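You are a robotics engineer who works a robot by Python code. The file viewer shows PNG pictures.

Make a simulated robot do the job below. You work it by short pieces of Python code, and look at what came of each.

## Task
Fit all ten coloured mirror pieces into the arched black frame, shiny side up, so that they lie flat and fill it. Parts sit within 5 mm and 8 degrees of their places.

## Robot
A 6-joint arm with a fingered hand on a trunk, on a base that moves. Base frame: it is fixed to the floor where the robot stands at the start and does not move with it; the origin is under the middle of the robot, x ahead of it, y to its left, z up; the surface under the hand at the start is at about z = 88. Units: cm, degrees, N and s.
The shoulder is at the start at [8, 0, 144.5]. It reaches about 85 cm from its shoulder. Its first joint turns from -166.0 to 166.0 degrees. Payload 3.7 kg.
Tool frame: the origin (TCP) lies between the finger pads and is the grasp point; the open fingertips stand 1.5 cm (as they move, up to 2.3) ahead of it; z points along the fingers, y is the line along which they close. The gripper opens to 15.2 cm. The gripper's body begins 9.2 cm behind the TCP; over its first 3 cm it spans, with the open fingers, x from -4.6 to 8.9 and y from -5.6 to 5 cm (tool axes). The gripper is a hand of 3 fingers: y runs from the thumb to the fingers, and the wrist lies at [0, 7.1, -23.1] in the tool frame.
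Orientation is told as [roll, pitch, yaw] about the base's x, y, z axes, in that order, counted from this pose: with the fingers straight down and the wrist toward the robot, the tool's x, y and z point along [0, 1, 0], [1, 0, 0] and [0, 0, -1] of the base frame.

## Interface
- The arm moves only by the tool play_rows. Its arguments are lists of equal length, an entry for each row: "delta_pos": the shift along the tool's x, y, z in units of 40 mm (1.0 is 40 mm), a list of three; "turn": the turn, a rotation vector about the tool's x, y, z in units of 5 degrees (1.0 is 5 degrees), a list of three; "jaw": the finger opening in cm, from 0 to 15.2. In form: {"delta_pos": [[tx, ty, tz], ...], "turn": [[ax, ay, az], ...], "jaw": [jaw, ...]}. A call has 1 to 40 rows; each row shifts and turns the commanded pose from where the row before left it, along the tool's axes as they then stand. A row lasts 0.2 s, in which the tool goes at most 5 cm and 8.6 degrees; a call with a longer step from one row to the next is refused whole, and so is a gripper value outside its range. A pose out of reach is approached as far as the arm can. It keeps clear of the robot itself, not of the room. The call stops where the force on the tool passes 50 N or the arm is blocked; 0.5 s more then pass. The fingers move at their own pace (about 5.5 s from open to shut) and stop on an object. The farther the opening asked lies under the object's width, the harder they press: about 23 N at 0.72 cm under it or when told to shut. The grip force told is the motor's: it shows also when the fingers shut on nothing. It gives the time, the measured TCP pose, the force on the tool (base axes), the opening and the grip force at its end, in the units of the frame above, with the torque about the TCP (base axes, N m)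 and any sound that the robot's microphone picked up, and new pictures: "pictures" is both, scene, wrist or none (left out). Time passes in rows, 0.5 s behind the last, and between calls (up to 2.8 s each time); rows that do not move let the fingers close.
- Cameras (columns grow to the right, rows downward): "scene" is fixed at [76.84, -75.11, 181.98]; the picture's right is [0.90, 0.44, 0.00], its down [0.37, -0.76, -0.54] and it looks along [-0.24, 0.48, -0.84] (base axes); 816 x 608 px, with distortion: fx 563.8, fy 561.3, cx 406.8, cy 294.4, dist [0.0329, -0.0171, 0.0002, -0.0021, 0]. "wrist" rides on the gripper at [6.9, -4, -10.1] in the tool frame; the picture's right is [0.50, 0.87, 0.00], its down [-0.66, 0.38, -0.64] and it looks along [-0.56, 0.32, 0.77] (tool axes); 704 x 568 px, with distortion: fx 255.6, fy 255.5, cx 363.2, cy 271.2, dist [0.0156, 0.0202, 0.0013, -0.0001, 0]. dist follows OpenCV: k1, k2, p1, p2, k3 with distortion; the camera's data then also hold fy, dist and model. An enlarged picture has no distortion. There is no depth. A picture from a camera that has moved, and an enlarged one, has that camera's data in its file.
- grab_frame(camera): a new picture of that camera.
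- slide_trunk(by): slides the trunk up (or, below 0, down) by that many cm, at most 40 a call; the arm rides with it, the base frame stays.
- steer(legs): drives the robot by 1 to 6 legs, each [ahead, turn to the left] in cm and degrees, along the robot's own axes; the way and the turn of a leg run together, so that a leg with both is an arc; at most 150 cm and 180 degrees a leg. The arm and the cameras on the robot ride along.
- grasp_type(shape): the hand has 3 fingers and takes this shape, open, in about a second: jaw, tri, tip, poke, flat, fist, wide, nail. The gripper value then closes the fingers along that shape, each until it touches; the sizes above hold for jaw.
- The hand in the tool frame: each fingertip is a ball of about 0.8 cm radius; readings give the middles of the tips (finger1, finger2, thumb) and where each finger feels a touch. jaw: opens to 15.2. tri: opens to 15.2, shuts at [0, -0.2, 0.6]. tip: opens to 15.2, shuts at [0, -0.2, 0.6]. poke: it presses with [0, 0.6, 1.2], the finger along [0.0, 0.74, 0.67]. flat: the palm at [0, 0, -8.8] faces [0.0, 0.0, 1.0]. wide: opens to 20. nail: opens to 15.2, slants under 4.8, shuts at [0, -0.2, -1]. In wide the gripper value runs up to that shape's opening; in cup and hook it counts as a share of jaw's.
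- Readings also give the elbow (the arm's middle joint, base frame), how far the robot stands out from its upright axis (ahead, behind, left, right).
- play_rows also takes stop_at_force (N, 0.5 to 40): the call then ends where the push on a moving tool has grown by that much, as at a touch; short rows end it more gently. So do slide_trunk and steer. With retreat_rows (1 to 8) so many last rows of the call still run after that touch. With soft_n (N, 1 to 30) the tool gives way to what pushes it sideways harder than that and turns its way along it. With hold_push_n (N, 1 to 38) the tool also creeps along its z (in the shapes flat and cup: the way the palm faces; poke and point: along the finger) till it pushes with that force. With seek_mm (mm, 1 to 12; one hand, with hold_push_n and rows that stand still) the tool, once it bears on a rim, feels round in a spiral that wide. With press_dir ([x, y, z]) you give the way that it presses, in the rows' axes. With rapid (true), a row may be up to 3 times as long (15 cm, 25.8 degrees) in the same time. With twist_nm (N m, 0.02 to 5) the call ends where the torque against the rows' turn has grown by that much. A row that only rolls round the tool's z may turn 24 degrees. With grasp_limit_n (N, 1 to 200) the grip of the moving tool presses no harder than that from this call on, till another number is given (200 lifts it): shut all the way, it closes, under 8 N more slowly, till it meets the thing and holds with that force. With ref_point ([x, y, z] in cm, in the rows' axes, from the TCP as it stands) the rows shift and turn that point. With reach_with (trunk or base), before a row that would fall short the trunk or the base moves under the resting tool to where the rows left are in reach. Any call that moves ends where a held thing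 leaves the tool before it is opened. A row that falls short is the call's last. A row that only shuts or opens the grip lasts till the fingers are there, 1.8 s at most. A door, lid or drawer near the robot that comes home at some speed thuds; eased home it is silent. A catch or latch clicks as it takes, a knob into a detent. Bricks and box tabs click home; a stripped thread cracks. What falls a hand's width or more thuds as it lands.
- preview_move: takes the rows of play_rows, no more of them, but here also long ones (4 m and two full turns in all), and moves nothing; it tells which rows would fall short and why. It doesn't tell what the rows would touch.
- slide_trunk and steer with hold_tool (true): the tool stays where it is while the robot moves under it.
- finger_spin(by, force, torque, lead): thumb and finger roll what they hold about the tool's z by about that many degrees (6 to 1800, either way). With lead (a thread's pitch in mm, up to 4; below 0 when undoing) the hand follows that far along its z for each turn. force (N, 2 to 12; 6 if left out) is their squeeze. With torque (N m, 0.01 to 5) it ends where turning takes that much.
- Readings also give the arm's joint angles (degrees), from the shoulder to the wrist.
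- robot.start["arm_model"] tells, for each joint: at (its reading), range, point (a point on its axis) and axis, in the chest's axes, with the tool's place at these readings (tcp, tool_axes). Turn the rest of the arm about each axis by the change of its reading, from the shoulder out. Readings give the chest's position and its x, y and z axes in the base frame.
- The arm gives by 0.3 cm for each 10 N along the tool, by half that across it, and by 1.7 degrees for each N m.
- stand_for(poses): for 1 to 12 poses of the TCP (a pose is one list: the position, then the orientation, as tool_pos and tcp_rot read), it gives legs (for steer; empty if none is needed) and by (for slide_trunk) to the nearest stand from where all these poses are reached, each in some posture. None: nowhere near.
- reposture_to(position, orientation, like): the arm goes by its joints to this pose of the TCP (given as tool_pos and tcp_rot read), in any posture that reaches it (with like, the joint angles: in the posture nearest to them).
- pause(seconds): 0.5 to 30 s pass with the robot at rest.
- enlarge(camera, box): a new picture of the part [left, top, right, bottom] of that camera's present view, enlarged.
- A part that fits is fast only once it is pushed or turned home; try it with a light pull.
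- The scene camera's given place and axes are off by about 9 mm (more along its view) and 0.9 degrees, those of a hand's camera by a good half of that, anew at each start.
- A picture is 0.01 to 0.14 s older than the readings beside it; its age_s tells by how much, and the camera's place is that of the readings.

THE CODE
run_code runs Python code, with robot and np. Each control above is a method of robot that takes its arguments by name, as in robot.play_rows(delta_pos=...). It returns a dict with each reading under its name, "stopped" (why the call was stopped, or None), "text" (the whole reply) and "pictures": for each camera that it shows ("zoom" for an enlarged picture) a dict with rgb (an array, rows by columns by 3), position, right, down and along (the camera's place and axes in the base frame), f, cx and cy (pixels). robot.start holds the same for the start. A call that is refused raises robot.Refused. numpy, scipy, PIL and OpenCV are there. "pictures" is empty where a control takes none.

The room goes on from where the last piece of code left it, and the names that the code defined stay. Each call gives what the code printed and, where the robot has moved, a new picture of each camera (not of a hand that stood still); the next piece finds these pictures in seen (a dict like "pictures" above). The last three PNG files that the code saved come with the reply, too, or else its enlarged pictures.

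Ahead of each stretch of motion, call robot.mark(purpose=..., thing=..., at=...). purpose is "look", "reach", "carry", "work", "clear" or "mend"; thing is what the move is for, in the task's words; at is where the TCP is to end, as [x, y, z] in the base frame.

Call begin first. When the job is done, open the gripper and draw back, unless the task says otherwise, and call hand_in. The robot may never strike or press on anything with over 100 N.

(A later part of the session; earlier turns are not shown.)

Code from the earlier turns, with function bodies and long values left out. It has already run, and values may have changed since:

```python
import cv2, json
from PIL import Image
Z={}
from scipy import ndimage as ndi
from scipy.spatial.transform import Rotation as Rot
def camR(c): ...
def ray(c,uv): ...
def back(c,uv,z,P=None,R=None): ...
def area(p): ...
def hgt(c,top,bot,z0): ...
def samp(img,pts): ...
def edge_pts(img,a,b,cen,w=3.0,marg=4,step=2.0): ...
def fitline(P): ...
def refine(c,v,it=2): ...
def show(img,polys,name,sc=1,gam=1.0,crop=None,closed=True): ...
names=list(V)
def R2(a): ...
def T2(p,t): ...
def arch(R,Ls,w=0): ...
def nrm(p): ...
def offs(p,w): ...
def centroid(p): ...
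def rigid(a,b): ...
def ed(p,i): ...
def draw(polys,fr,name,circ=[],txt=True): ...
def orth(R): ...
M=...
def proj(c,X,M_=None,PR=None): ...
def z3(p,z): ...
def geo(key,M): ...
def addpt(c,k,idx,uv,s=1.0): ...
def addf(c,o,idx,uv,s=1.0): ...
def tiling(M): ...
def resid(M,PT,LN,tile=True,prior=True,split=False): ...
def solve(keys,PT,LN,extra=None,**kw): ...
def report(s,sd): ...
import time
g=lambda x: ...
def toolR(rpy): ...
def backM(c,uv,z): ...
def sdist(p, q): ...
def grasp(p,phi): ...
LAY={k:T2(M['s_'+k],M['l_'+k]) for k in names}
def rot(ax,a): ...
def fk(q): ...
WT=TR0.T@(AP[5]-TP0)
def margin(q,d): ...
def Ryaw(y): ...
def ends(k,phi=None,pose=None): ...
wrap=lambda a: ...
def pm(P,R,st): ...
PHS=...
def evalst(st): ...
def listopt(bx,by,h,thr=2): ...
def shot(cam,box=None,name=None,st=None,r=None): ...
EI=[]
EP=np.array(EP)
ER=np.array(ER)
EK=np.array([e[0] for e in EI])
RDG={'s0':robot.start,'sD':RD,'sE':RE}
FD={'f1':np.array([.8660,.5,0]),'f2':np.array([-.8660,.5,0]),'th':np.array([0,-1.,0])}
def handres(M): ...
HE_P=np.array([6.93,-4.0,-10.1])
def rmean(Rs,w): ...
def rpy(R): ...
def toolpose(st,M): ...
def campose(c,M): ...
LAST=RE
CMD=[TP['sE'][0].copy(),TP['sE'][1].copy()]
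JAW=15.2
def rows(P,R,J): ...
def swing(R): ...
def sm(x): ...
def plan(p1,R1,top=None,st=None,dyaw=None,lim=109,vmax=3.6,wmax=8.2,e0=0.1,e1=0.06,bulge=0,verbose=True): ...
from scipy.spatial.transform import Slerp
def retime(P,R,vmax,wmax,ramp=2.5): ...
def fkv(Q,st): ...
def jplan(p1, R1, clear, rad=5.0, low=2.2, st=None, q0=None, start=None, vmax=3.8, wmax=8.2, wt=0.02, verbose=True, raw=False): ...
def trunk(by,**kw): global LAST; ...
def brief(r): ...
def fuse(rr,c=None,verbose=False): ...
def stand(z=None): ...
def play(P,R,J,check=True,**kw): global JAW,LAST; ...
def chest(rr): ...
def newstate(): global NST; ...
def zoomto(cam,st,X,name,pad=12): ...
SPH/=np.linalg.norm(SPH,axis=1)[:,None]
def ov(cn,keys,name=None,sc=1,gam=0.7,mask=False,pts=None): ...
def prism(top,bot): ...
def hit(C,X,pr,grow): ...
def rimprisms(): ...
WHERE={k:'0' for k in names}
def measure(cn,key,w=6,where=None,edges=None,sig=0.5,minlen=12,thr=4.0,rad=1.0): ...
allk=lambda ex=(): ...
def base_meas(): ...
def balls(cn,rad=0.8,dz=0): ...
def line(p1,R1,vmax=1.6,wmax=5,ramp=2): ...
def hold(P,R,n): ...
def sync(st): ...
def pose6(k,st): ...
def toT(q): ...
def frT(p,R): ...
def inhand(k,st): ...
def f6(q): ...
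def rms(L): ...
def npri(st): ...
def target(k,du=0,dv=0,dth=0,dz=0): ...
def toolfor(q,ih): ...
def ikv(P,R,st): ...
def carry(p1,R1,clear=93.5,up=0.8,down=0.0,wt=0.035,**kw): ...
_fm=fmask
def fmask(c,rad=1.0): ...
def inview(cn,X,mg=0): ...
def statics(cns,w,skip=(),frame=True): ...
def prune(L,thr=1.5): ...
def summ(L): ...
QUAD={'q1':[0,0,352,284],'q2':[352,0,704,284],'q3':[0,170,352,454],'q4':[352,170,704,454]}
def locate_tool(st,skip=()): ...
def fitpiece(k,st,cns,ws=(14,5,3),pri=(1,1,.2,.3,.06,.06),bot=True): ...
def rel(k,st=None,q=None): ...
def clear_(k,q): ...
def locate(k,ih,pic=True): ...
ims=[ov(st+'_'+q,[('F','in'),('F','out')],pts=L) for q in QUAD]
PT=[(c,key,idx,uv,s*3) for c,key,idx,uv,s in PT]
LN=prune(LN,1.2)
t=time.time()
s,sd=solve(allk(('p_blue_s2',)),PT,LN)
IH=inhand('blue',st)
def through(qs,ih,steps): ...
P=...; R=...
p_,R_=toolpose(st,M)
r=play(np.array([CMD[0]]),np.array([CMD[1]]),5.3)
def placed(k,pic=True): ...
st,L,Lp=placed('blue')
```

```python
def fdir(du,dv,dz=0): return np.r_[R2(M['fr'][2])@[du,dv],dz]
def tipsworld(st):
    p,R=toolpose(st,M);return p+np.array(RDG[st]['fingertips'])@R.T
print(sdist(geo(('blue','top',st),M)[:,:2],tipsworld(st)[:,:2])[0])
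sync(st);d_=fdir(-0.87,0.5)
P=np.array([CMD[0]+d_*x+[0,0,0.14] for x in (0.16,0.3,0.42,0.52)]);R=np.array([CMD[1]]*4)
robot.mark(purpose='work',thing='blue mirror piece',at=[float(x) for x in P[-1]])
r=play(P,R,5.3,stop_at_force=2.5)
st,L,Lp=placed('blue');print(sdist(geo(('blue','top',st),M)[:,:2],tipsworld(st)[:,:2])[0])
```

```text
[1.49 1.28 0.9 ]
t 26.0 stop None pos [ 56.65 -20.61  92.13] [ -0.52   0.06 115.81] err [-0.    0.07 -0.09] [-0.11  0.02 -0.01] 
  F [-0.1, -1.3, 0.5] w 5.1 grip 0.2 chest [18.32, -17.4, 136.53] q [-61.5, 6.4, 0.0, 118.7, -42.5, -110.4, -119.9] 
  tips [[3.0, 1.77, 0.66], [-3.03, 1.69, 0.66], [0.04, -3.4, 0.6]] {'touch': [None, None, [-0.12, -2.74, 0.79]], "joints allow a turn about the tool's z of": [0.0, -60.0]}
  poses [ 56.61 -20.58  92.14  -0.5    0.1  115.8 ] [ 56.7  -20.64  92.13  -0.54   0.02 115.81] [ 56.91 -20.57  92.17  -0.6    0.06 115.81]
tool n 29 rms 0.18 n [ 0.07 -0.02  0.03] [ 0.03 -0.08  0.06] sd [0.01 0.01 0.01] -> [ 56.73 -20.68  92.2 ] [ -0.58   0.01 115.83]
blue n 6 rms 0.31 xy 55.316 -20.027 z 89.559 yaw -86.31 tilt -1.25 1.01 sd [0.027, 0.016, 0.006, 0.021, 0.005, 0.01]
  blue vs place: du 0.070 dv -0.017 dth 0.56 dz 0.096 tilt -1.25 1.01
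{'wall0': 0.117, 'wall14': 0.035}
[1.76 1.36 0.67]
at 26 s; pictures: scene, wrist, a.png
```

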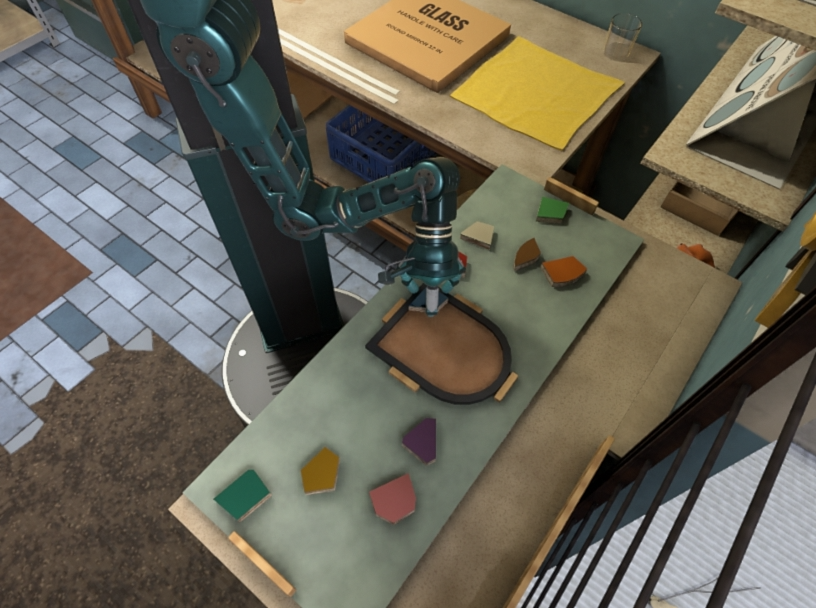

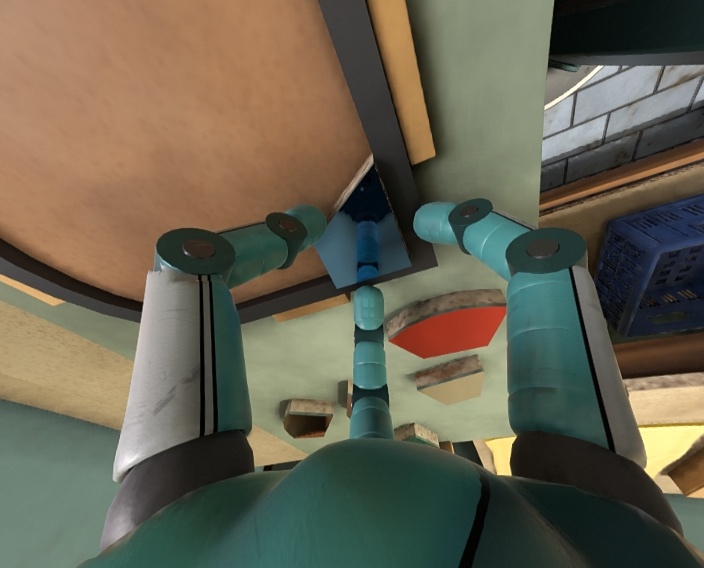

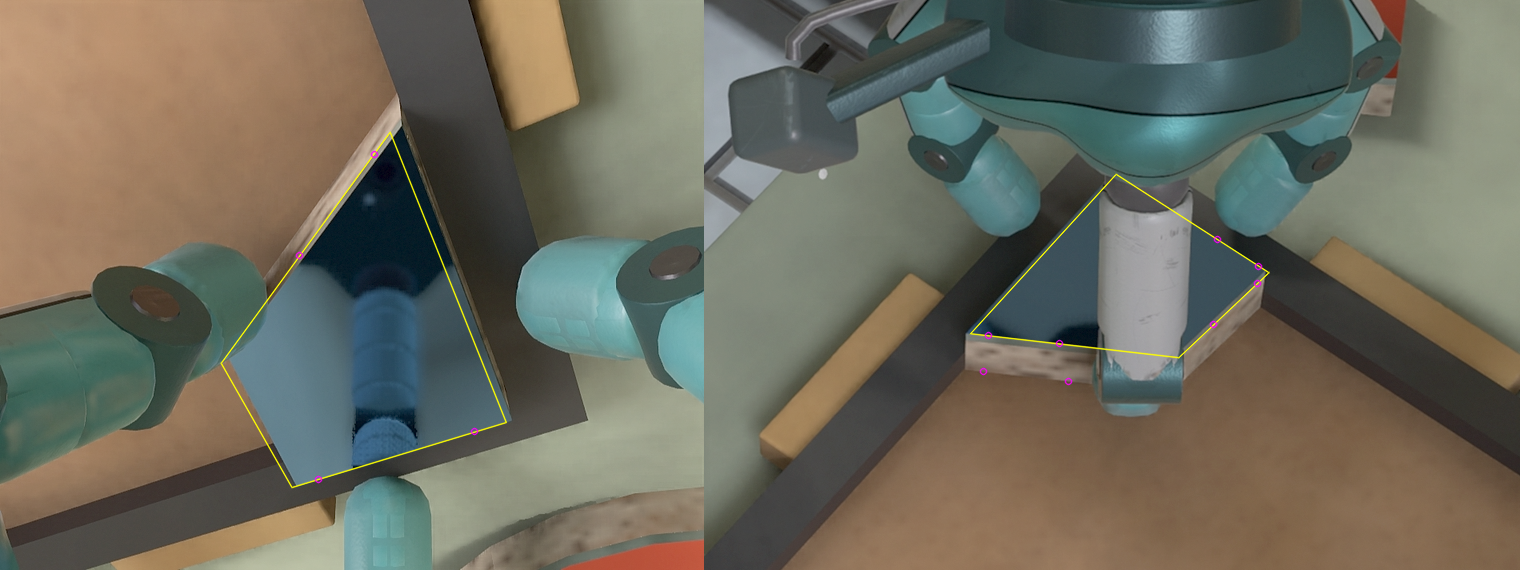

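```python
def prep(c):
    if 'flt' not in c: c['flt']=ndi.gaussian_filter(c['rgb'].astype(np.float32),(0.6,0.6,0))
    if 'msk' not in c: c['msk']=fmask(c)
def coarse(k,st,cns,rng=0.32,ang=2.5,zr=0.0):
    key='p_%s_%s'%(k,st);data=[];q=pose6(k,st);X=geo((k,'top',st),M);c0=np.r_[q[:2],0]
    S=[];Tn=[]
    for i in range(len(X)):
        a,b=X[i],X[(i+1)%len(X)];n=int(np.linalg.norm(b-a)/0.16)
        for x in (np.arange(n)+0.5)/max(n,1): S.append(a+x*(b-a));Tn.append(b-a)
    S=np.array(S);Tn=np.array(Tn)
    for cn in cns:
        c=Z[cn];prep(c);PR=campose(c,M);uv=proj(c,S,PR=PR);H,W=c['msk'].shape;t=proj(c,S+1e-3*Tn,PR=PR)-uv;t/=np.linalg.norm(t,axis=1)[:,None]
        ok=(uv>2).all(1)&(uv<[W-3,H-3]).all(1);ok[ok]=c['msk'][uv[ok,1].astype(int),uv[ok,0].astype(int)]==0
        if ok.sum()<3: continue
        im=ndi.gaussian_filter(c['rgb'].astype(np.float32),(1.1,1.1,0));data.append((c,PR,S[ok],t[ok],np.gradient(im,axis=1),np.gradient(im,axis=0)))
    o=np.arange(-rng,rng+1e-6,0.03);D=np.array(np.meshgrid(o,o,np.arange(-zr,zr+1e-6,0.06))).reshape(3,-1).T;best=(-1,)
    for th in np.arange(-ang,ang+1e-6,0.5):
        sc=0
        for c,PR,Sx,t,gx,gy in data:
            Y=((Sx-c0)@rot([0,0,1],th).T+c0)[None]+D[:,None];uv=np.round(proj(c,Y.reshape(-1,3),PR=PR)).astype(int).reshape(len(D),-1,2)
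            u=np.clip(uv[...,0],0,gx.shape[1]-1);v=np.clip(uv[...,1],0,gx.shape[0]-1)
            sc=sc+np.sqrt(np.linalg.norm(gx[v,u]*t[None,:,1:]-gy[v,u]*t[None,:,:1],axis=-1)).sum(1)
        j=sc.argmax()
        if sc[j]>best[0]: best=(sc[j],D[j],th)
    M[key]=M[key].copy();M[key][:3]+=[best[1][0],best[1][1],np.radians(best[2])]
    if zr: M[key][3]+=best[1][2]
def placed(k,pic=True,new=True):
    q=pose6(k,WHERE[k])
    if new:
        st=newstate();M['n_'+st]=np.zeros(6)
    else: st=WHERE[k]
    M['p_%s_%s'%(k,st)]=np.r_[q[:3],M['zt'][0]+M['hf'][0],0,0];WHERE[k]=st
    if new:
        for q_,b_ in QUAD.items(): shot('wrist',b_,st+'_'+q_,st,LAST)
        X=np.r_[geo((k,'top',st),M),geo((k,'bot',st),M)];zoomto('wrist',st,X,st+'_p',30);zoomto('scene',st,X,st+'_s',25)
    L=locate_tool(st,[j for j in names if WHERE[j]!='0']);cns=[st+'_p',st+'_s'];coarse(k,st,cns);Lp=fitpiece(k,st,cns,(4,3));rel(k,st);print(clear_(k,pose6(k,st)))
    ks=[(k,'top',st)];Image.fromarray(np.c_['1',ov(st+'_p',ks,pts=Lp),ov(st+'_s',ks,pts=Lp)[18:588]]).save('im/a.png');return st,L,Lp
st,L,Lp=placed('blue',new=False);print(sdist(geo(('blue','top',st),M)[:,:2],tipsworld(st)[:,:2])[0])
RB=0.7
PHS['green']=[24,27,30,33,36,90,95,100];PHS['teal']=[-4,0,4,30,56,60,64,90]
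def mkEP(ks):
    global EP,ER,EI,EK
    EP=[];ER=[];EI=[]
    for k in ks:
        for ph in PHS[k]:
            a,ya,b,yb,_=ends(k,ph)
            for j in range(3):
                EP+=[np.r_[a,91.3],np.r_[a,93.],np.r_[b,93.6],np.r_[b,92.1]];ER+=list(Ryaw(np.array([ya,ya,yb,yb])+120*j));EI.append((k,ph,j))
    EP=np.array(EP);ER=np.array(ER);EK=np.array([e[0] for e in EI])
def listopt(st,thr=3,ZS=(128,131,134,137,140,143,146)):
    E=np.array([evalst(list(st[:3])+[z]) for z in ZS]);print(ZS)
    for i,(k,ph,j) in enumerate(EI):
        if min(E[:,0,i].max(),E[:,1,i].max())>thr:
            a,ya,b,yb,g=ends(k,ph);z=np.minimum(E[:,0,i],E[:,1,i]).argmax()
            print(k,ph,j,'yaw %d>%d'%(wrap(ya+120*j),wrap(yb+120*j)),'q6 %d>%d'%(E[z,2,i],E[z,3,i]),*[np.clip(E[:,e,i],-9,99).round().astype(int) for e in (0,1)],g['edges'],g['ang'].round().astype(int),'%.1f'%g['mg'].min())
mkEP([k for k in names if k!='blue']);listopt(stand())
```

```text
tool n 29 rms 0.18 n [ 0.07 -0.02  0.03] [ 0.03 -0.08  0.06] sd [0.01 0.01 0.01] -> [ 56.73 -20.68  92.2 ] [ -0.58   0.01 115.83]
blue n 11 rms 0.19 xy 55.241 -19.923 z 89.457 yaw -86.95 tilt 0.01 -0.20 sd [0.009, 0.009, 0.002, 0.015, 0.004, 0.004]
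  blue vs place: du -0.025 dv 0.070 dth -0.08 dz -0.006 tilt 0.01 -0.20
{'wall0': 0.028, 'wall14': -0.014}
[1.63 1.35 0.76]
(128, 131, 134, 137, 140, 143, 146)
teal 30 2 yaw 158>78 q6 126>-90 [13 18 23 27 33 38 43] [-9 -9 -8 -4  0  4  9] [2 3 0] [ 19 -28   0] 0.0
teal 56 2 yaw -175>104 q6 101>-112 [ 5  9 13 17 21 26 29] [-4  0  5 10 15 20 25] [3 4 0] [ 35  16 -26] 0.8
teal 60 2 yaw -171>108 q6 97>-116 [ 3  7 11 15 20 24 26] [-2  2  7 12 17 22 27] [3 4 0] [ 31  12 -30] 0.9
teal 64 2 yaw -167>112 q6 93>-119 [ 2  5  9 13 18 23 24] [-1  4  9 14 19 24 29] [3 4 0] [ 27   8 -34] 1.1
teal 90 2 yaw -141>138 q6 74>-150 [-9 -6 -2  2  7 12  6] [ 6 12 14 17 19 21 23] [3 0 0] [ 1 -2  1] 0.0
yellow -10 0 yaw -148>158 q6 89>-159 [-2  1  5  9 13 18 23] [ 2  4  6  7  9 10 12] [2 4 1] [-12  11  32] 0.5
yellow -7 0 yaw -145>161 q6 87>-163 [-4  0  4  8 12 17 22] [0 2 3 4 6 7 8] [2 4 1] [-15   8  29] 0.7
yellow -3 0 yaw -141>165 q6 83>-168 [-5 -2  2  6 10 15 20] [-2 -1  0  1  1  2  3] [2 4 1] [-19   4  25] 1.1
pink 85 2 yaw -163>133 q6 115>-132 [19 24 28 28 21 12  3] [ 1  6 11 17 22 27 33] [5 1 3] [ 5 14  4] 0.6
pink 90 2 yaw -158>138 q6 114>-139 [18 22 26 25 18  9  0] [ 3  8 13 19 24 30 35] [5 1 3] [ 0  9 -1] 1.0
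pink 95 2 yaw -153>143 q6 109>-144 [16 20 24 22 15  6 -3] [ 4  9 15 21 26 32 35] [5 1 3] [-5  4 -6] 1.3
pink 100 2 yaw -148>148 q6 104>-148 [14 18 22 19 12  3 -5] [ 5 11 17 22 25 27 30] [5 1 3] [-10  -1 -11] 1.0
pink 105 2 yaw -143>153 q6 99>-153 [12 16 20 16  9  0 -8] [ 6 12 15 18 20 22 24] [5 1 4] [-15  -6   6] 0.7
purple 47 0 yaw -168>-144 q6 128>128 [15 20 25 30 35 38 41] [ 6 11 16 21 27 32 37] [3 5 1] [13 26  5] 1.6
purple 47 2 yaw 71>95 q6 -88>-97 [ 0  3  7 11 16 20 18] [-6 -2  2  6 10 14 19] [3 5 1] [13 26  5] 1.6
purple 55 0 yaw -160>-136 q6 120>120 [13 17 22 26 31 37 37] [ 4  9 13 18 23 28 33] [3 5 1] [ 5 18 -3] 2.1
purple 55 2 yaw 79>103 q6 -95>-104 [ 3  7 11 15 20 24 23] [-2  1  5 10 14 19 24] [3 5 1] [ 5 18 -3] 2.1
purple 62 0 yaw -153>-129 q6 112>113 [11 15 19 24 28 33 33] [ 2  6 10 15 20 25 30] [3 5 1] [ -2  11 -10] 2.4
purple 62 2 yaw 86>110 q6 -102>-110 [ 6 10 14 19 23 28 27] [ 0  4  9 13 18 23 28] [3 5 1] [ -2  11 -10] 2.4
purple 70 0 yaw -145>-121 q6 104>106 [ 8 12 16 20 25 29 28] [-1  3  7 11 16 20 25] [3 5 1] [-10   3 -18] 1.9
purple 70 2 yaw 94>118 q6 -110>-117 [10 14 18 22 27 32 31] [ 3  8 12 17 22 27 32] [3 5 1] [-10   3 -18] 1.9
purple 78 0 yaw -137>-113 q6 96>99 [ 4  8 12 16 21 26 23] [-4 -1  3  7 12 16 21] [3 5 1] [-18  -5 -26] 1.4
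purple 78 2 yaw 102>126 q6 -118>-125 [13 17 21 26 31 36 35] [ 6 11 16 21 26 31 36] [3 5 1] [-18  -5 -26] 1.4
red 22 0 yaw 168>-169 q6 -139>149 [ 3  9 16 22 26 28 31] [10 12 14 15 17 19 21] [5 6 2] [ 29 -30  31] 0.7
red 80 0 yaw -133>-111 q6 148>91 [ 4 11 13 16 18 20 22] [-6 -3  1  5  9 13 18] [6 7 3] [ 32 -21 -13] 1.2
red 80 2 yaw 106>128 q6 -83>-133 [-9 -9 -9 -9 -6 -2  3] [10 15 20 25 30 34 37] [6 7 3] [ 32 -21 -13] 1.2
red 84 0 yaw -129>-107 q6 143>88 [ 3  9 16 19 22 24 27] [-8 -5 -1  2  7 11 16] [6 7 3] [ 28 -25 -17] 1.3
red 84 2 yaw 110>132 q6 -86>-138 [-9 -9 -9 -8 -4  1  5] [11 16 21 25 27 30 32] [6 7 3] [ 28 -25 -17] 1.3
red 88 0 yaw -125>-103 q6 139>84 [ 2  8 15 21 26 28 31] [-9 -7 -4  0  4  9 14] [6 7 3] [ 24 -29 -21] 0.9
red 88 2 yaw 114>136 q6 -90>-142 [-9 -9 -9 -6 -2  3  7] [11 17 19 21 23 25 28] [6 7 3] [ 24 -29 -21] 0.9
beige 22 0 yaw -158>-169 q6 -166>157 [0 0 1 2 3 4 5] [ 4  6  7  9 10 12 14] [2 4 1] [-9 16  9] 0.4
brown 5 1 yaw 112>-66 q6 -79>55 [-3  1  5  9 14 11  2] [-9 -9 -9 -8 -3  3 -1] [1 4 6] [  3  29 -14] 1.4
brown 5 2 yaw -127>53 q6 144>-58 [16 18 20 22 24 26 29] [-9 -9 -9 -7 -2  4  0] [1 4 6] [  3  29 -14] 1.4
brown 10 2 yaw -122>58 q6 138>-63 [19 22 25 27 29 32 34] [-9 -9 -9 -5  0  6  3] [1 4 6] [ -2  24 -19] 1.7
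brown 15 2 yaw -117>63 q6 133>-68 [18 23 28 32 34 37 32] [-9 -9 -7 -3  2  7  5] [1 4 6] [ -7  19 -24] 1.9
brown 20 2 yaw -112>68 q6 127>-73 [17 21 26 31 36 39 29] [-9 -8 -5  0  4  9  8] [1 4 6] [-12  14 -29] 1.5
orange 92 0 yaw 163>-99 q6 -127>95 [28 30 32 27 19 11  2] [-5 -2  2  6 10 15 19] [2 6 7] [-14  28   2] 1.7
orange 96 0 yaw 167>-95 q6 -133>91 [24 26 28 29 21 12  3] [-7 -4  0  4  8 13 18] [3 6 7] [-14  24  -2] 1.8
orange 100 0 yaw 171>-91 q6 -138>88 [20 22 24 26 22 14  5] [-9 -5 -2  2  6 11 16] [3 6 7] [-18  20  -6] 1.5
orange 105 0 yaw 176>-86 q6 -145>83 [15 17 18 20 22 15  6] [-9 -8 -4  0  4  9 14] [3 6 7] [-23  15 -11] 1.0
green 30 0 yaw 128>-161 q6 -84>153 [ 5  1 -5 -9 -9 -9 -9] [-1  6 12 19 25 29 32] [0 3 4] [-18  30   0] 0.6
green 33 0 yaw 131>-158 q6 -88>151 [ 8  3 -2 -9 -9 -9 -9] [-2  5 11 18 24 30 35] [0 3 4] [-21  27  -3] 0.4
green 36 0 yaw 134>-155 q6 -92>149 [10  6  0 -6 -9 -9 -9] [-2  4 10 16 22 28 34] [0 3 4] [-24  24  -6] 0.3
at 26 s; pictures: a.png
```

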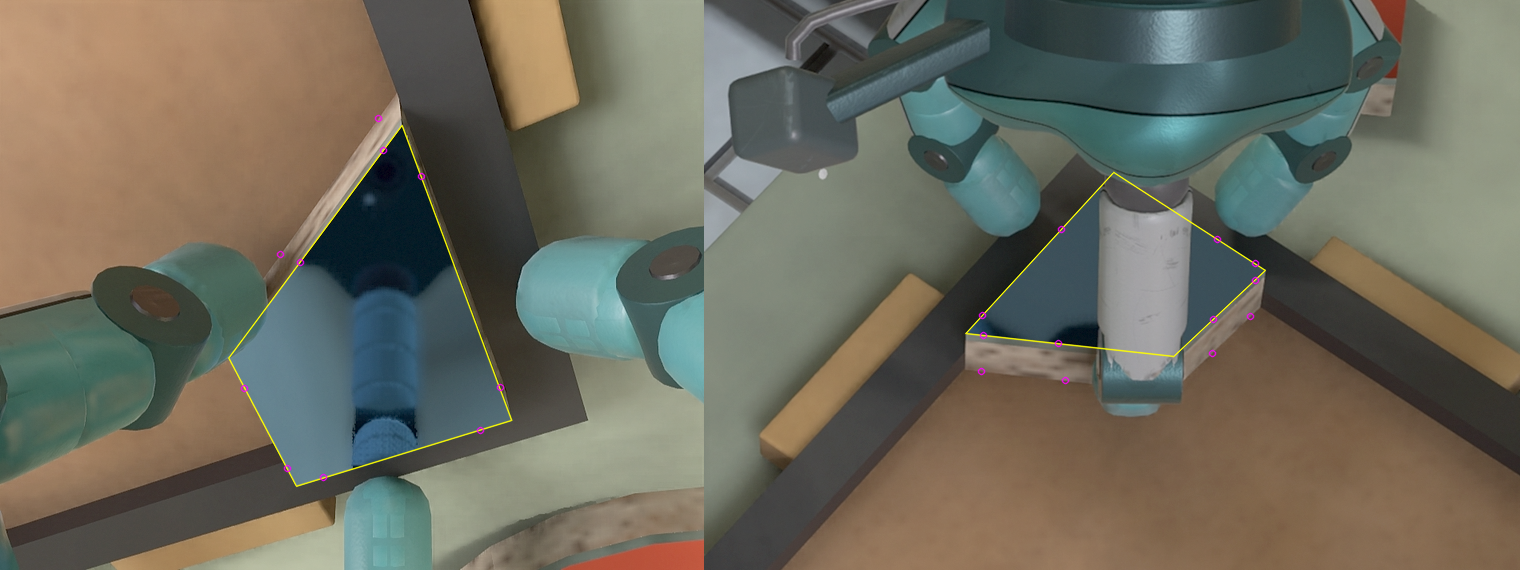

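```python
def settle(k):
    q=pose6(k,WHERE[k]);nm='f'+WHERE[k];M['p_%s_%s'%(k,nm)]=q[:3].copy();WHERE[k]=nm
settle('blue')
a,ya,b,yb,g_=ends('green',30);print(a,wrap(ya),g_)
blk=backM(Z['green'],[(339,134),(745,347)],M['zt'][0])[:,:2];t=(blk[1]-blk[0])/np.linalg.norm(blk[1]-blk[0]);nb=np.array([t[1],-t[0]])
for f_ in FD.values(): print([round(float((a+(Ryaw(ya)[0]@f_)[:2]*rho-blk[0])@nb),2) for rho in (4.4,5.6)])
sync(st);zh=M['zt'][0]+4.4
P,R=carry(np.r_[a,zh+6.5],Ryaw(ya)[0],clear=93.5,up=1.5,rad=5,low=1.9);print(P)
print(robot.preview_move(**rows(P,R,7))['text'])
print(ikv(np.array([np.r_[a,91.3],np.r_[b,93.4],np.r_[b,92.1]]),Ryaw(np.array([ya,yb,yb])),stand(130)))
```

```text
[70.6  11.34] 128.07780642133991 {'phi': 30, 'c': array([ 2.44, -4.89]), 'r': np.float64(3.560328529841804), 'tips': array([[ 5.53, -3.11],
       [-0.64, -3.11],
       [ 2.44, -8.45]]), 'edges': array([0, 3, 4]), 'ang': array([-18.29,  30.03,  -0.02]), 'mg': array([0.57, 1.19, 2.38])}
[6.23, 6.63]
[0.44, -0.74]
[7.63, 8.41]
len 36 of 35 tilt 3 low 93.3 ztop 99.9 xmax 71 d [36.53 59.74] 
 q min [ -88.    8.    0.   34.  -44. -113. -124.] max [-61.  62.   0. 121. -40. -98. -90.] end [-88.  62.   0.  34. -40. -98. -90.]
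rows 12 tilt 3.0
[[ 56.73 -20.68  93.08]
 [ 58.12 -19.62  94.69]
 [ 60.77 -17.01  95.67]
 [ 62.88 -13.79  95.79]
 [ 64.45 -10.26  95.85]
 [ 65.76  -6.65  96.29]
 [ 66.91  -3.01  96.89]
 [ 67.96   0.66  97.56]
 [ 68.95   4.32  98.29]
 [ 69.85   8.    99.08]
 [ 70.43  10.5   99.65]
 [ 70.6   11.34  99.86]]
every row is in reach
fingertips at the last pose, as now bent (base frame): [[67.3, 10.9, 99.2], [72.0, 14.6, 99.2], [72.7, 8.7, 99.3]]
(array([[ -88.46,   62.71,    0.  ,   28.16,  -39.92,  -94.06,  -86.49],
       [ -21.63,    9.16,    0.  ,  136.39,   27.23, -111.09,  156.27],
       [ -21.63,    7.31,    0.  ,  135.01,   26.71, -108.21,  154.71]]), array([60.24, 29.85, 30.46]))
at 26 s; pictures: scene, wrist
```

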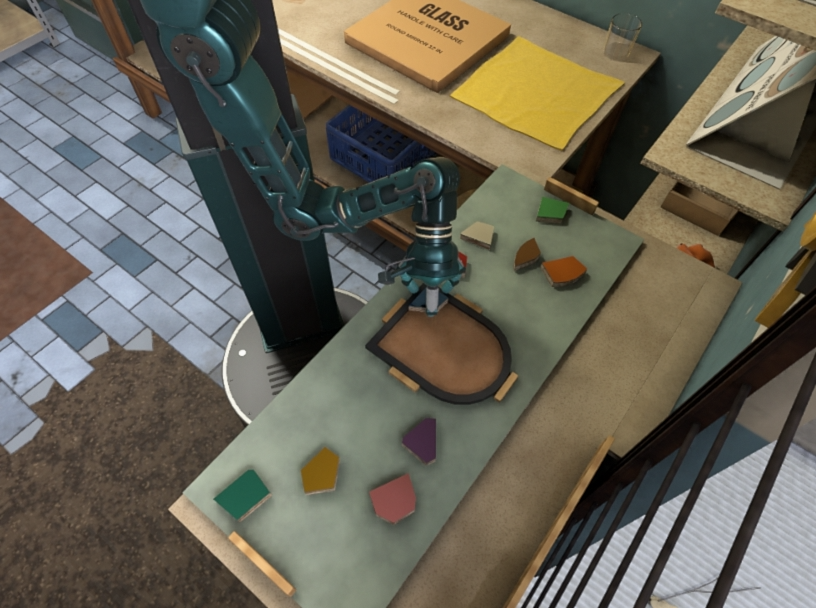

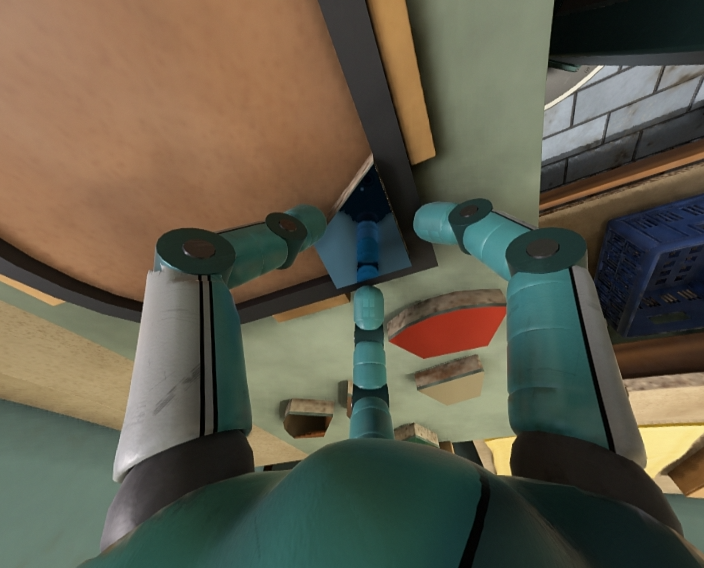

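```python
hb=3.05
BLK=backM(Z['green'],[(361,49),(779,270),(801,241),(387,24)],M['zt'][0]+hb)[:,:2];print(BLK,blk,area(BLK));print(geo(('green','top','0'),M))
def allgrasps(p,phi):
    u=np.array([[np.cos(a),np.sin(a)] for a in np.radians(phi+np.array([0,120,240]))]);return u
for ph in range(0,120,4):
    a,ya,b,yb,g_=ends('green',ph);r_=g_['r']+0.5
    cl=[min(sdist(BLK,a+(Ryaw(ya)[0]@f_)[:2]*(r_+dr))[0][0]-1.0 for dr in (0,1.2)) for f_ in FD.values()]
    print(ph,'yaw %d'%wrap(ya),'r %.2f'%g_['r'],g_['edges'],g_['ang'].round(),g_['mg'].round(1),'clear %.2f'%min(cl))
print(np.degrees(np.arctan2(*nrm(LAY['green']).T[::-1])))
```

```text
[[66.83 16.98]
 [78.54 14.48]
 [78.77 15.66]
 [67.15 18.12]] [[66.94 16.94]
 [78.54 14.61]] 14.25984884617668
[[68.24  7.64 90.66]
 [73.1   9.39 90.66]
 [73.25  9.63 90.66]
 [73.21 14.12 90.66]
 [67.44 13.3  90.66]]
0 yaw 98 r 4.09 [0 3 3] [12. -4.  3.] [2.3 0.  0. ] clear -1.35
4 yaw 102 r 4.04 [0 3 3] [ 8. 15. 22.] [2. 0. 0.] clear -1.57
8 yaw 106 r 3.96 [0 3 4] [ 4. 31. 22.] [1.7 0.  0.3] clear -1.52
12 yaw 110 r 3.85 [0 3 4] [-0. 48. 18.] [1.5 0.  0.7] clear -1.50
16 yaw 114 r 3.75 [0 3 4] [-4. 44. 14.] [1.3 0.3 1.1] clear -1.55
20 yaw 118 r 3.67 [0 3 4] [-8. 40. 10.] [1.  0.6 1.5] clear -1.60
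24 yaw 122 r 3.61 [0 3 4] [-12.  36.   6.] [0.9 0.8 1.8] clear -1.55
28 yaw 126 r 3.57 [0 3 4] [-16.  32.   2.] [0.7 1.1 2.2] clear -1.49
32 yaw 130 r 3.55 [0 3 4] [-20.  28.  -2.] [0.5 1.3 2.6] clear -1.42
36 yaw 134 r 3.55 [0 3 4] [-24.  24.  -6.] [0.3 1.6 2.8] clear -1.35
40 yaw 138 r 3.56 [0 3 4] [-28.  20. -10.] [0.1 1.8 2.5] clear -1.27
44 yaw 142 r 3.59 [1 3 4] [-26.  16. -14.] [0.  2.1 2.1] clear -1.18
48 yaw 146 r 3.62 [0 3 4] [-16.  12. -18.] [0.  2.3 1.8] clear -1.07
52 yaw 150 r 3.65 [0 3 4] [ -7.   8. -22.] [0.  2.6 1.4] clear -0.94
56 yaw 154 r 3.68 [1 3 4] [ -6.   4. -26.] [0.1 2.9 1.1] clear -0.80
60 yaw 158 r 3.74 [1 3 4] [-10.   0. -30.] [0.  2.5 0.8] clear -0.65
64 yaw 162 r 3.80 [1 3 4] [ -0.  -4. -34.] [0.  2.2 0.5] clear -0.49
68 yaw 166 r 3.86 [1 3 4] [ 12.  -8. -38.] [0.  1.8 0.2] clear -0.31
72 yaw 170 r 3.93 [2 3 0] [ 10. -12. -37.] [0.2 1.4 0. ] clear -0.11
76 yaw 174 r 3.98 [2 3 0] [  6. -16. -22.] [0.5 1.  0. ] clear 0.09
80 yaw 178 r 4.03 [2 3 0] [  2. -20.  -9.] [0.8 0.7 0. ] clear 0.28
84 yaw -177 r 4.07 [2 3 0] [ -2. -24.   5.] [1.1 0.4 0. ] clear 0.47
88 yaw -173 r 4.10 [2 3 0] [ -6. -28.  20.] [1.5 0.1 0. ] clear 0.64
92 yaw -169 r 4.09 [2 3 0] [-10. -26.  40.] [1.9 0.  0. ] clear 0.82
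96 yaw -165 r 4.06 [2 3 0] [-14. -22.  36.] [2.1 0.  0.4] clear 1.00
100 yaw -161 r 4.03 [2 3 0] [-18. -18.  32.] [1.7 0.  0.8] clear 1.09
104 yaw -157 r 4.02 [2 3 0] [-22. -15.  28.] [1.2 0.  1.2] clear 0.56
108 yaw -153 r 4.03 [2 3 0] [-26. -13.  24.] [0.8 0.  1.6] clear 0.04
112 yaw -149 r 4.05 [2 3 0] [-30. -10.  20.] [0.4 0.  2.1] clear -0.47
116 yaw -145 r 4.08 [2 3 0] [-29.  -8.  16.] [0.  0.  2.5] clear -0.97
[  11.73   49.3    82.36 -180.    -90.  ]
at 26 s; pictures: none, as the robot has not moved
```

```python
PHS['green']=[78,82,100,104];mkEP(['green']);listopt(stand(),-5)
```

```text
(128, 131, 134, 137, 140, 143, 146)
green 78 0 yaw 176>-113 q6 -123>99 [27 32 32 25 17  9  0] [-9 -9 -9 -5  0  4  9] [2 3 0] [  4 -18 -15] 0.0
green 82 0 yaw -179>-109 q6 -128>96 [27 29 31 27 19 11  2] [-9 -9 -9 -7 -3  2  7] [2 3 0] [  0 -22  -2] 0.0
green 100 0 yaw -161>-91 q6 -147>78 [10 11 13 14 16 14  4] [-9 -9 -9 -9 -9 -8 -4] [2 3 0] [-18 -18  32] 0.0
at 26 s; pictures: none, as the robot has not moved
```

```python
robot.mark(purpose='clear',thing='blue mirror piece',at=[float(x) for x in CMD[0]+[0,0,7.3]])
trunk(7.3)
GPH={}
def reach(k,ph,j,up=1.5,extra=1.3,pose=None,**kw):
    a,ya,b,yb,g=ends(k,ph,pose);GPH[k]=(ph,j);zt=M['zt'][0];jw=2*(g['r']-0.8)+extra
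    P,R=carry(np.r_[a,zt+4.5],Ryaw(ya+120*j)[0],clear=93.2,up=up,rad=5,low=1.9,**kw)
    robot.mark(purpose='reach',thing=k+' mirror piece',at=[float(a[0]),float(a[1]),float(zt+2.3)])
    J=np.full(len(P),jw)
    if jw<JAW: J[:3]=JAW
    return play(P,R,J)
def look():
    st=newstate();M['n_'+st]=np.zeros(6)
    for q_,b_ in QUAD.items(): shot('wrist',b_,st+'_'+q_,st,LAST)
    L=locate_tool(st);return st,L
reach('green',81,0,up=0,extra=1.1)
st,L=look()
c=zoomto('wrist',st,np.r_[geo(('green','top','0'),M),z3(BLK[[0,3]],92)],st+'_p',40)
show(c['rgb'],[proj(c,geo(('green','top','0'),M)),proj(c,z3(BLK,M['zt'][0]+hb))],'a',1,0.8);
```

```text
t 27.5 stop None pos [ 56.63 -20.61  99.33] [ -0.54   0.04 115.82] err [-0.1   0.07 -0.16] [-0.04  0.02 -0.01] 
  F [-1.0, 0.7, 0.1] w 5.21 grip 0.1 chest [18.31, -17.26, 143.85] q [-61.5, 6.4, 0.0, 118.6, -42.4, -110.3, -119.8] 
  tips [[3.0, 1.77, 0.66], [-3.03, 1.69, 0.66], [0.03, -3.51, 0.62]] {}
len 35 of 34 tilt 1 low 93.0 ztop 99.5 xmax 70 d [37.36 58.25] 
 q min [ -86.    6.    0.   47.  -42. -110. -130.] max [ -61.   42.    0.  119.  -30.  -60. -120.] end [ -86.   42.    0.   47.  -30.  -60. -130.]
rows 11 tilt 1.0
t 30.1 stop None pos [69.94 10.63 93.42] [  0.41   0.01 178.92] err [ 0.04  0.09 -0.04] [-0.41  0.   -0.16] 
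  F [0.3, 0.3, 0.2] w 7.45 grip 0.0 chest [18.33, -17.24, 143.84] q [-86.2, 42.6, 0.0, 45.0, -30.3, -59.7, -129.0] 
  tips [[3.99, 2.24, 0.64], [-3.82, 2.26, 0.71], [-0.03, -4.61, 0.57]] {"joints allow a turn about the tool's z of": [20.0, -30.0]}
  poses [ 69.92  10.62  93.42   0.4    0.   178.9 ] [ 69.96  10.64  93.42   0.41   0.01 178.94] [ 70.13  10.75  93.52   0.4   -0.02 178.91]
tool n 20 rms 0.17 n [ 0.09  0.02 -0.1 ] [ 0.01 -0.07  0.03] sd [0.01 0.01 0.01] -> [69.98 10.58 93.47] [  0.31  -0.02 178.82]
at 30 s; pictures: scene, wrist, a.png
```

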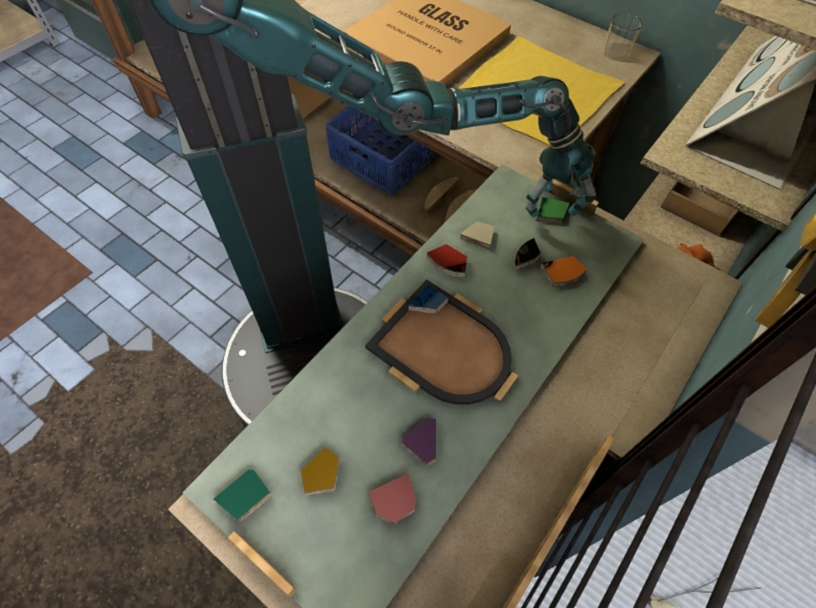

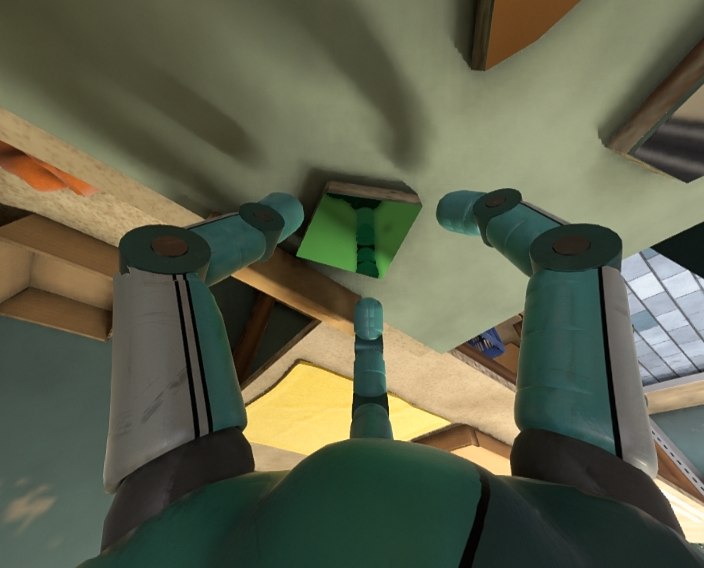

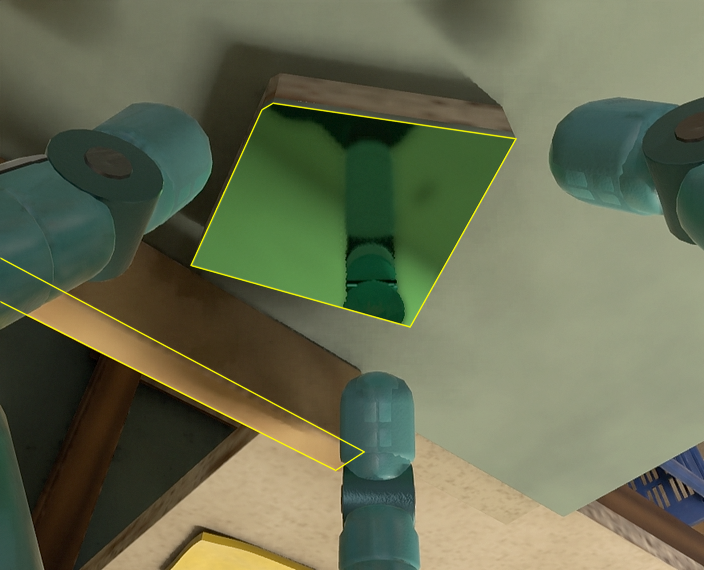

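```python
FB={'fA':[360,275,480,365],'fB':[400,320,524,412],'fC':[420,285,530,367]}
def survey(st,pic=True,co=False):
    cns=[]
    for n_,b_ in FB.items(): shot('scene',b_,st+'_'+n_,st,LAST);cns.append(st+'_'+n_)
    f0=M['fr'].copy();ins=[k for k in names if WHERE[k][0]=='f'];out=[]
    for w in (6,3):
        L=sum([measure(cn,('F',o),w,minlen=25) for cn in cns for o in ('in','out','floor')],[]);solve(['fr'],[],L,tile=False,prior=False)
    L=prune(L);solve(['fr'],[],L,tile=False,prior=False);print('frame',summ(L),'moved',(M['fr']-f0)[:2].round(3).tolist(),np.degrees(M['fr'][2]-f0[2]).round(2))
    for k in ins:
        nm='f'+st+'v';M['p_%s_%s'%(k,nm)]=pose6(k,WHERE[k])[:3].copy();WHERE[k]=nm
        if co: coarse(k,nm,cns,0.21,1.5)
        out+=fitpiece(k,nm,cns,(4,3),bot=False)
    for k in ins: rel(k,WHERE[k]);print('      ',clear_(k,pose6(k,WHERE[k])))
    if pic:
        c=shot('scene',[355,275,525,410],st+'_F',st,LAST);ov(st+'_F',[(k,'top',WHERE[k]) for k in ins],'f')
    return out
def grip(k,st,h=0.6,force=8,pose=None):
    ph,j=GPH[k];a,ya,b,yb,g=ends(k,ph,pose);sync(st)
    P,R=line(np.r_[a,M['zt'][0]+1.7+h],Ryaw(ya+120*j)[0],vmax=1.2);n=len(P);P,R=hold(P,R,3)
    r=play(P,R,[JAW]*(n+1)+[0,0],grasp_limit_n=force)
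    q0=pose6(k,WHERE[k]);st=newstate();M['n_'+st]=np.zeros(6);M['p_%s_%s'%(k,st)]=q0+[0,0,0,0.05,0,0];WHERE[k]=st
    for q_,b_ in QUAD.items(): shot('wrist',b_,st+'_'+q_,st,LAST)
    X=np.r_[geo((k,'top',st),M),geo((k,'bot',st),M)];zoomto('wrist',st,X,st+'_p',25);zoomto('scene',st,X,st+'_s',25)
    L=locate_tool(st,(k,));cns=[st+'_p',st+'_s'];coarse(k,st,cns[:1],0.4,4);Lp=fitpiece(k,st,cns,(6,4,3));print(' was',f6(q0))
    ks=[(k,'top',st)];Image.fromarray(np.c_['1',ov(st+'_p',ks,pts=Lp),ov(st+'_s',ks,pts=Lp)[18:588]]).save('im/a.png')
    ih=inhand(k,st);print('in hand',ih[0],'tool z',toolpose(st,M)[0][2]-M['zt'][0]-1.7);return st,ih
survey(st)
st,IH=grip('green',st,0.55)
```

```text
frame n 34 rms 0.17 moved [-0.001, 0.004] -0.01
blue n 8 rms 0.10 xy 55.199 -19.916 z 89.463 yaw -86.89 tilt 0.00 0.00 sd [0.006, 0.007, 0.002]
  blue vs place: du -0.066 dv 0.064 dth -0.02 dz 0.000 tilt 0.00 0.00
       {'wall0': -0.008, 'wall14': -0.008}
t 32.4 stop None pos [69.95 10.57 91.24] [ -0.33   0.2  179.4 ] err [0.05 0.03 0.03] [ 0.33 -0.2   0.32] 
  F [0.9, 0.6, -0.4] w 6.19 grip 8.4 chest [18.34, -17.23, 143.84] q [-85.9, 43.1, 0.0, 39.1, -31.5, -54.1, -126.1] 
  tips [[3.29, 2.08, 0.63], [-3.41, 1.87, 0.57], [0.0, -3.92, 0.61]] {'mean force': [-0.07, -0.01, 0.1], 'touch': [[3.04, 1.64, 0.55], [-2.82, 1.76, 0.58], [0.01, -3.27, 0.63]], "joints allow a turn about the tool's z of": [10.0, -30.0]}
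  poses [ 69.95  10.57  91.24  -0.3    0.2  179.4 ] [ 69.96  10.57  91.24  -0.36   0.2  179.4 ] [ 70.13  10.76  91.31  -0.4    0.26 179.41]
tool n 6 rms 0.09 n [ 0.01 -0.02 -0.05] [-0.03 -0.11 -0.01] sd [0.01 0.01 0.03] -> [69.95 10.49 91.24] [ -0.35   0.23 179.35]
green n 9 rms 0.19 xy 68.971 11.189 z 88.999 yaw 1.00 tilt 0.09 0.70 sd [0.008, 0.013, 0.002, 0.012, 0.003, 0.004]
 was xy 68.979 11.277 z 88.959 yaw 0.00 tilt 0.00 0.00
in hand [-0.67  1.    2.25] tool z 0.5856955057229272
at 32 s; pictures: scene, wrist, f.png, a.png
```

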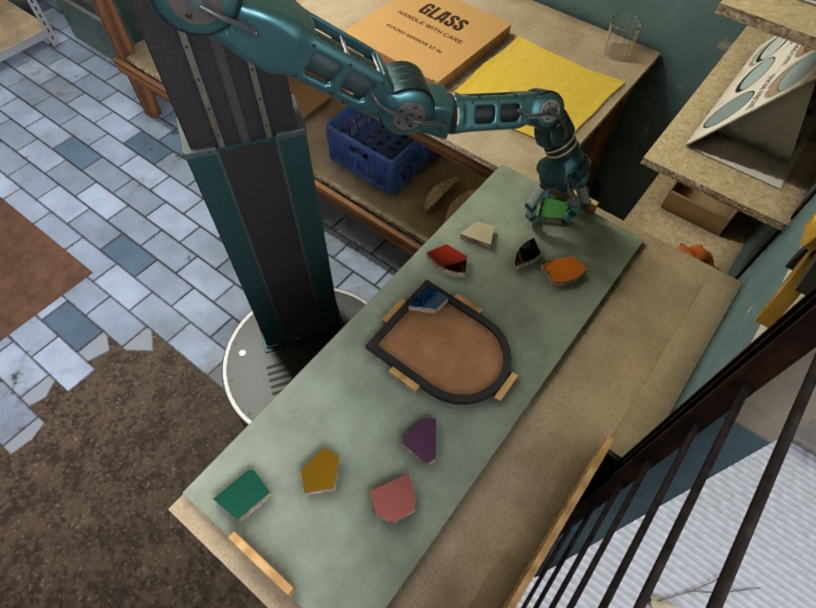

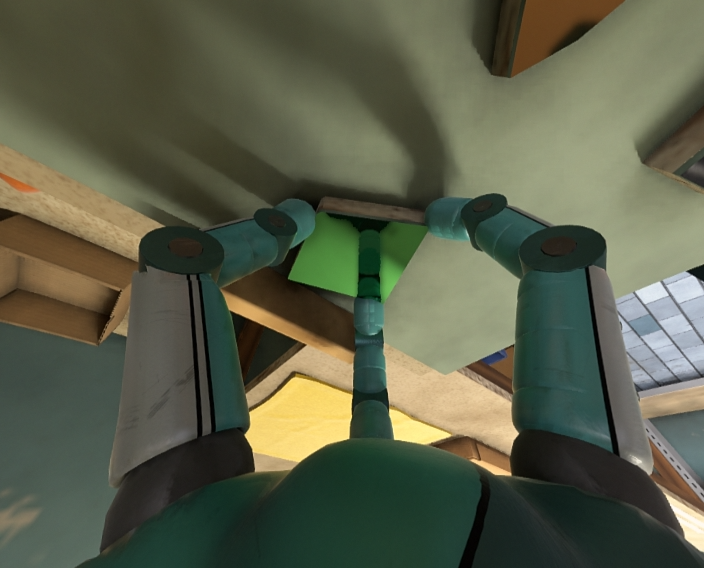

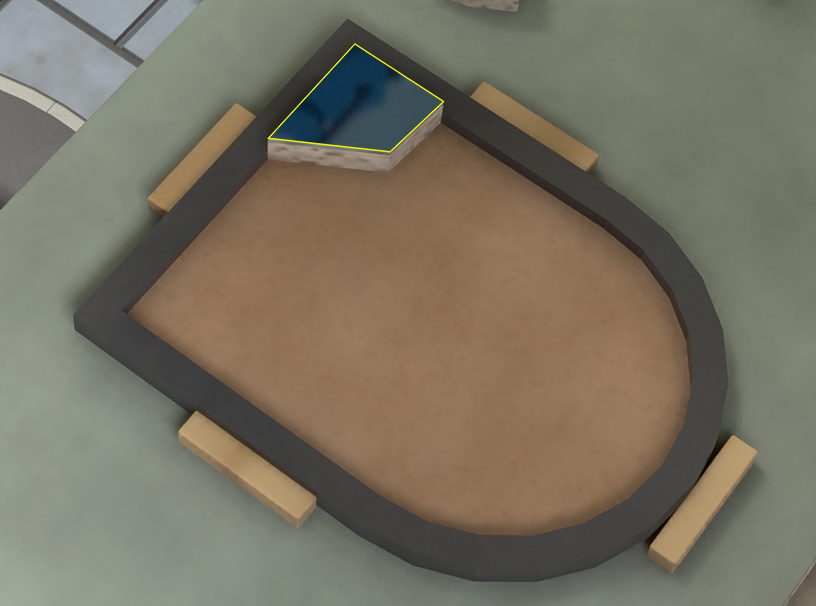

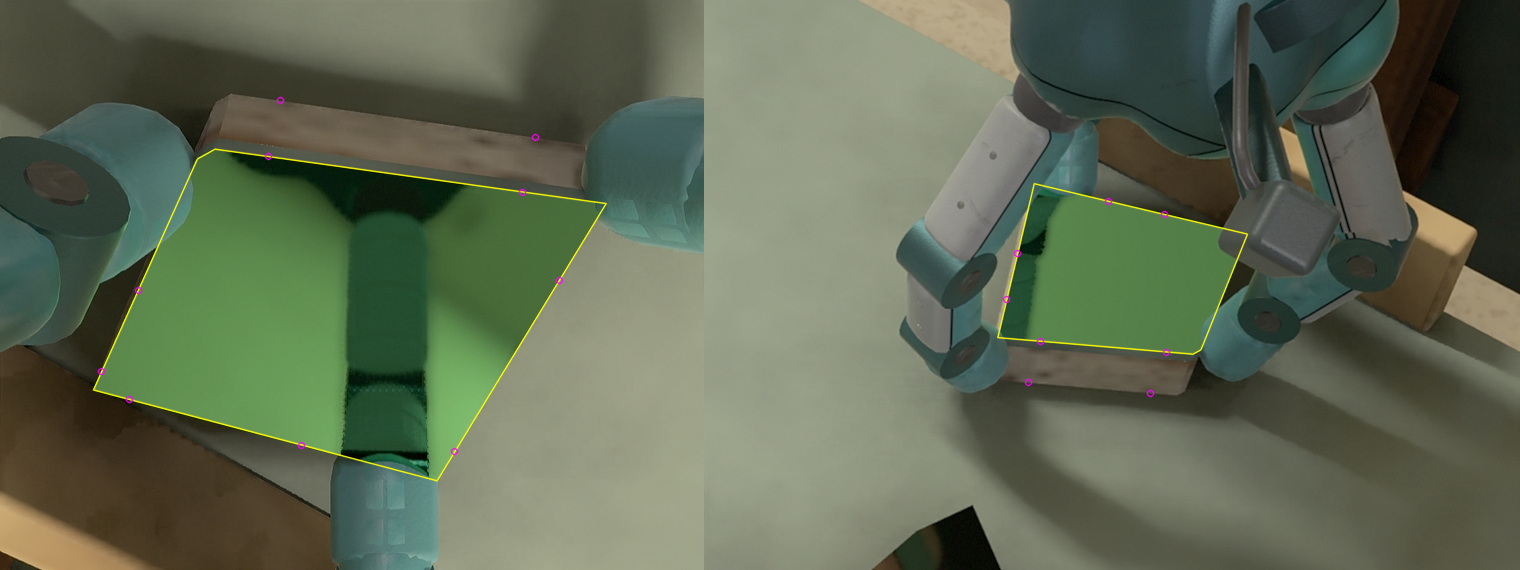

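```python
def bring(k,st,ih,q,down=0.0,**kw):
    sync(st);p1,R1=toolfor(q,ih);P,R=carry(p1,R1,clear=93.3,down=down,low=2.4,**kw)
    pe=toolfor(target(k,dz=0.5),ih)[0];robot.mark(purpose='carry',thing=k+' mirror piece',at=[float(x) for x in pe])
    return play(P,R,0)
def locate(k,ih,pic=True):
    st=newstate();M['n_'+st]=np.zeros(6)
    def guess():
        p,R=toolpose(st,M);M['p_%s_%s'%(k,st)]=frT(p+R@ih[0],R@ih[1]);WHERE[k]=st
    guess()
    for q,b_ in QUAD.items(): shot('wrist',b_,st+'_'+q,st,LAST)
    X=np.r_[geo((k,'top',st),M),geo((k,'bot',st),M)];zoomto('wrist',st,X,st+'_p',25);zoomto('scene',st,X,st+'_s',25)
    L=locate_tool(st,(k,));guess();Lp=fitpiece(k,st,[st+'_p',st+'_s'],(6,4,3),(.3,.3,.05,.1,.02,.02));rel(k,st);print('  ',clear_(k,pose6(k,st)))
    i2=inhand(k,st);print('  slip',i2[0]-ih[0],Rot.from_matrix(ih[1].T@i2[1]).as_rotvec(degrees=True))
    if pic:
        ks=[(k,'top',st)];Image.fromarray(np.c_['1',ov(st+'_p',ks,pts=Lp),ov(st+'_s',ks,pts=Lp)[18:588]]).save('im/a.png')
    return st,i2
r=bring('green',st,IH,target('green',0.15,0.15,0,1.5),down=0.5)
st,IH=locate('green',IH)
```

```text
len 55 of 45 tilt 33 low 92.9 ztop 98.0 xmax 78 d [58.78 42.99] 
 q min [ -86.    7.    0.   43.  -34. -111. -128.] max [-16.  44.   0. 105.  44. -56.  99.] end [ -16.    7.    0.  104.   44. -111.   99.]
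rows 38 tilt 33.0
t 40.5 stop None pos [ 55.57 -32.24  93.17] [  -0.48    0.68 -111.53] err [-0.18 -0.03 -0.05] [-0.15  0.29  0.06] 
  F [1.3, 0.2, -0.4] w 6.29 grip 8.0 chest [18.34, -17.22, 143.84] q [-16.2, 6.7, 0.0, 103.6, 43.5, -110.3, 98.6] 
  tips [[3.29, 2.08, 0.63], [-3.41, 1.87, 0.57], [0.01, -3.85, 0.5]] {'touch': [[2.99, 1.52, 0.57], [-2.8, 1.75, 0.6], [0.08, -3.32, 0.47]], "joints allow a turn about the tool's z of": [70.0, 0.0]}
  poses [  55.58  -32.27   93.19   -0.5     0.7  -111.5 ] [  55.56  -32.21   93.16   -0.47    0.67 -111.56] [  55.72  -32.09   93.21   -0.44    0.75 -111.49]
tool n 22 rms 0.17 n [ 0.   -0.08  0.01] [0.   0.03 0.03] sd [0.01 0.01 0.  ] -> [ 55.6  -32.19  93.21] [  -0.4     0.73 -111.51]
green n 8 rms 0.32 xy 54.623 -32.829 z 90.947 yaw 70.25 tilt 0.38 -0.70 sd [0.014, 0.007, 0.003, 0.012, 0.004, 0.003]
  green vs place: du 0.012 dv 0.146 dth 0.18 dz 1.483 tilt 0.38 -0.70
   {'wall0': 0.056, 'wall1': 0.198}
  slip [ 0.01 -0.01  0.01] [-0.67 -0.79  0.1 ]
at 40 s; pictures: scene, wrist, a.png
```

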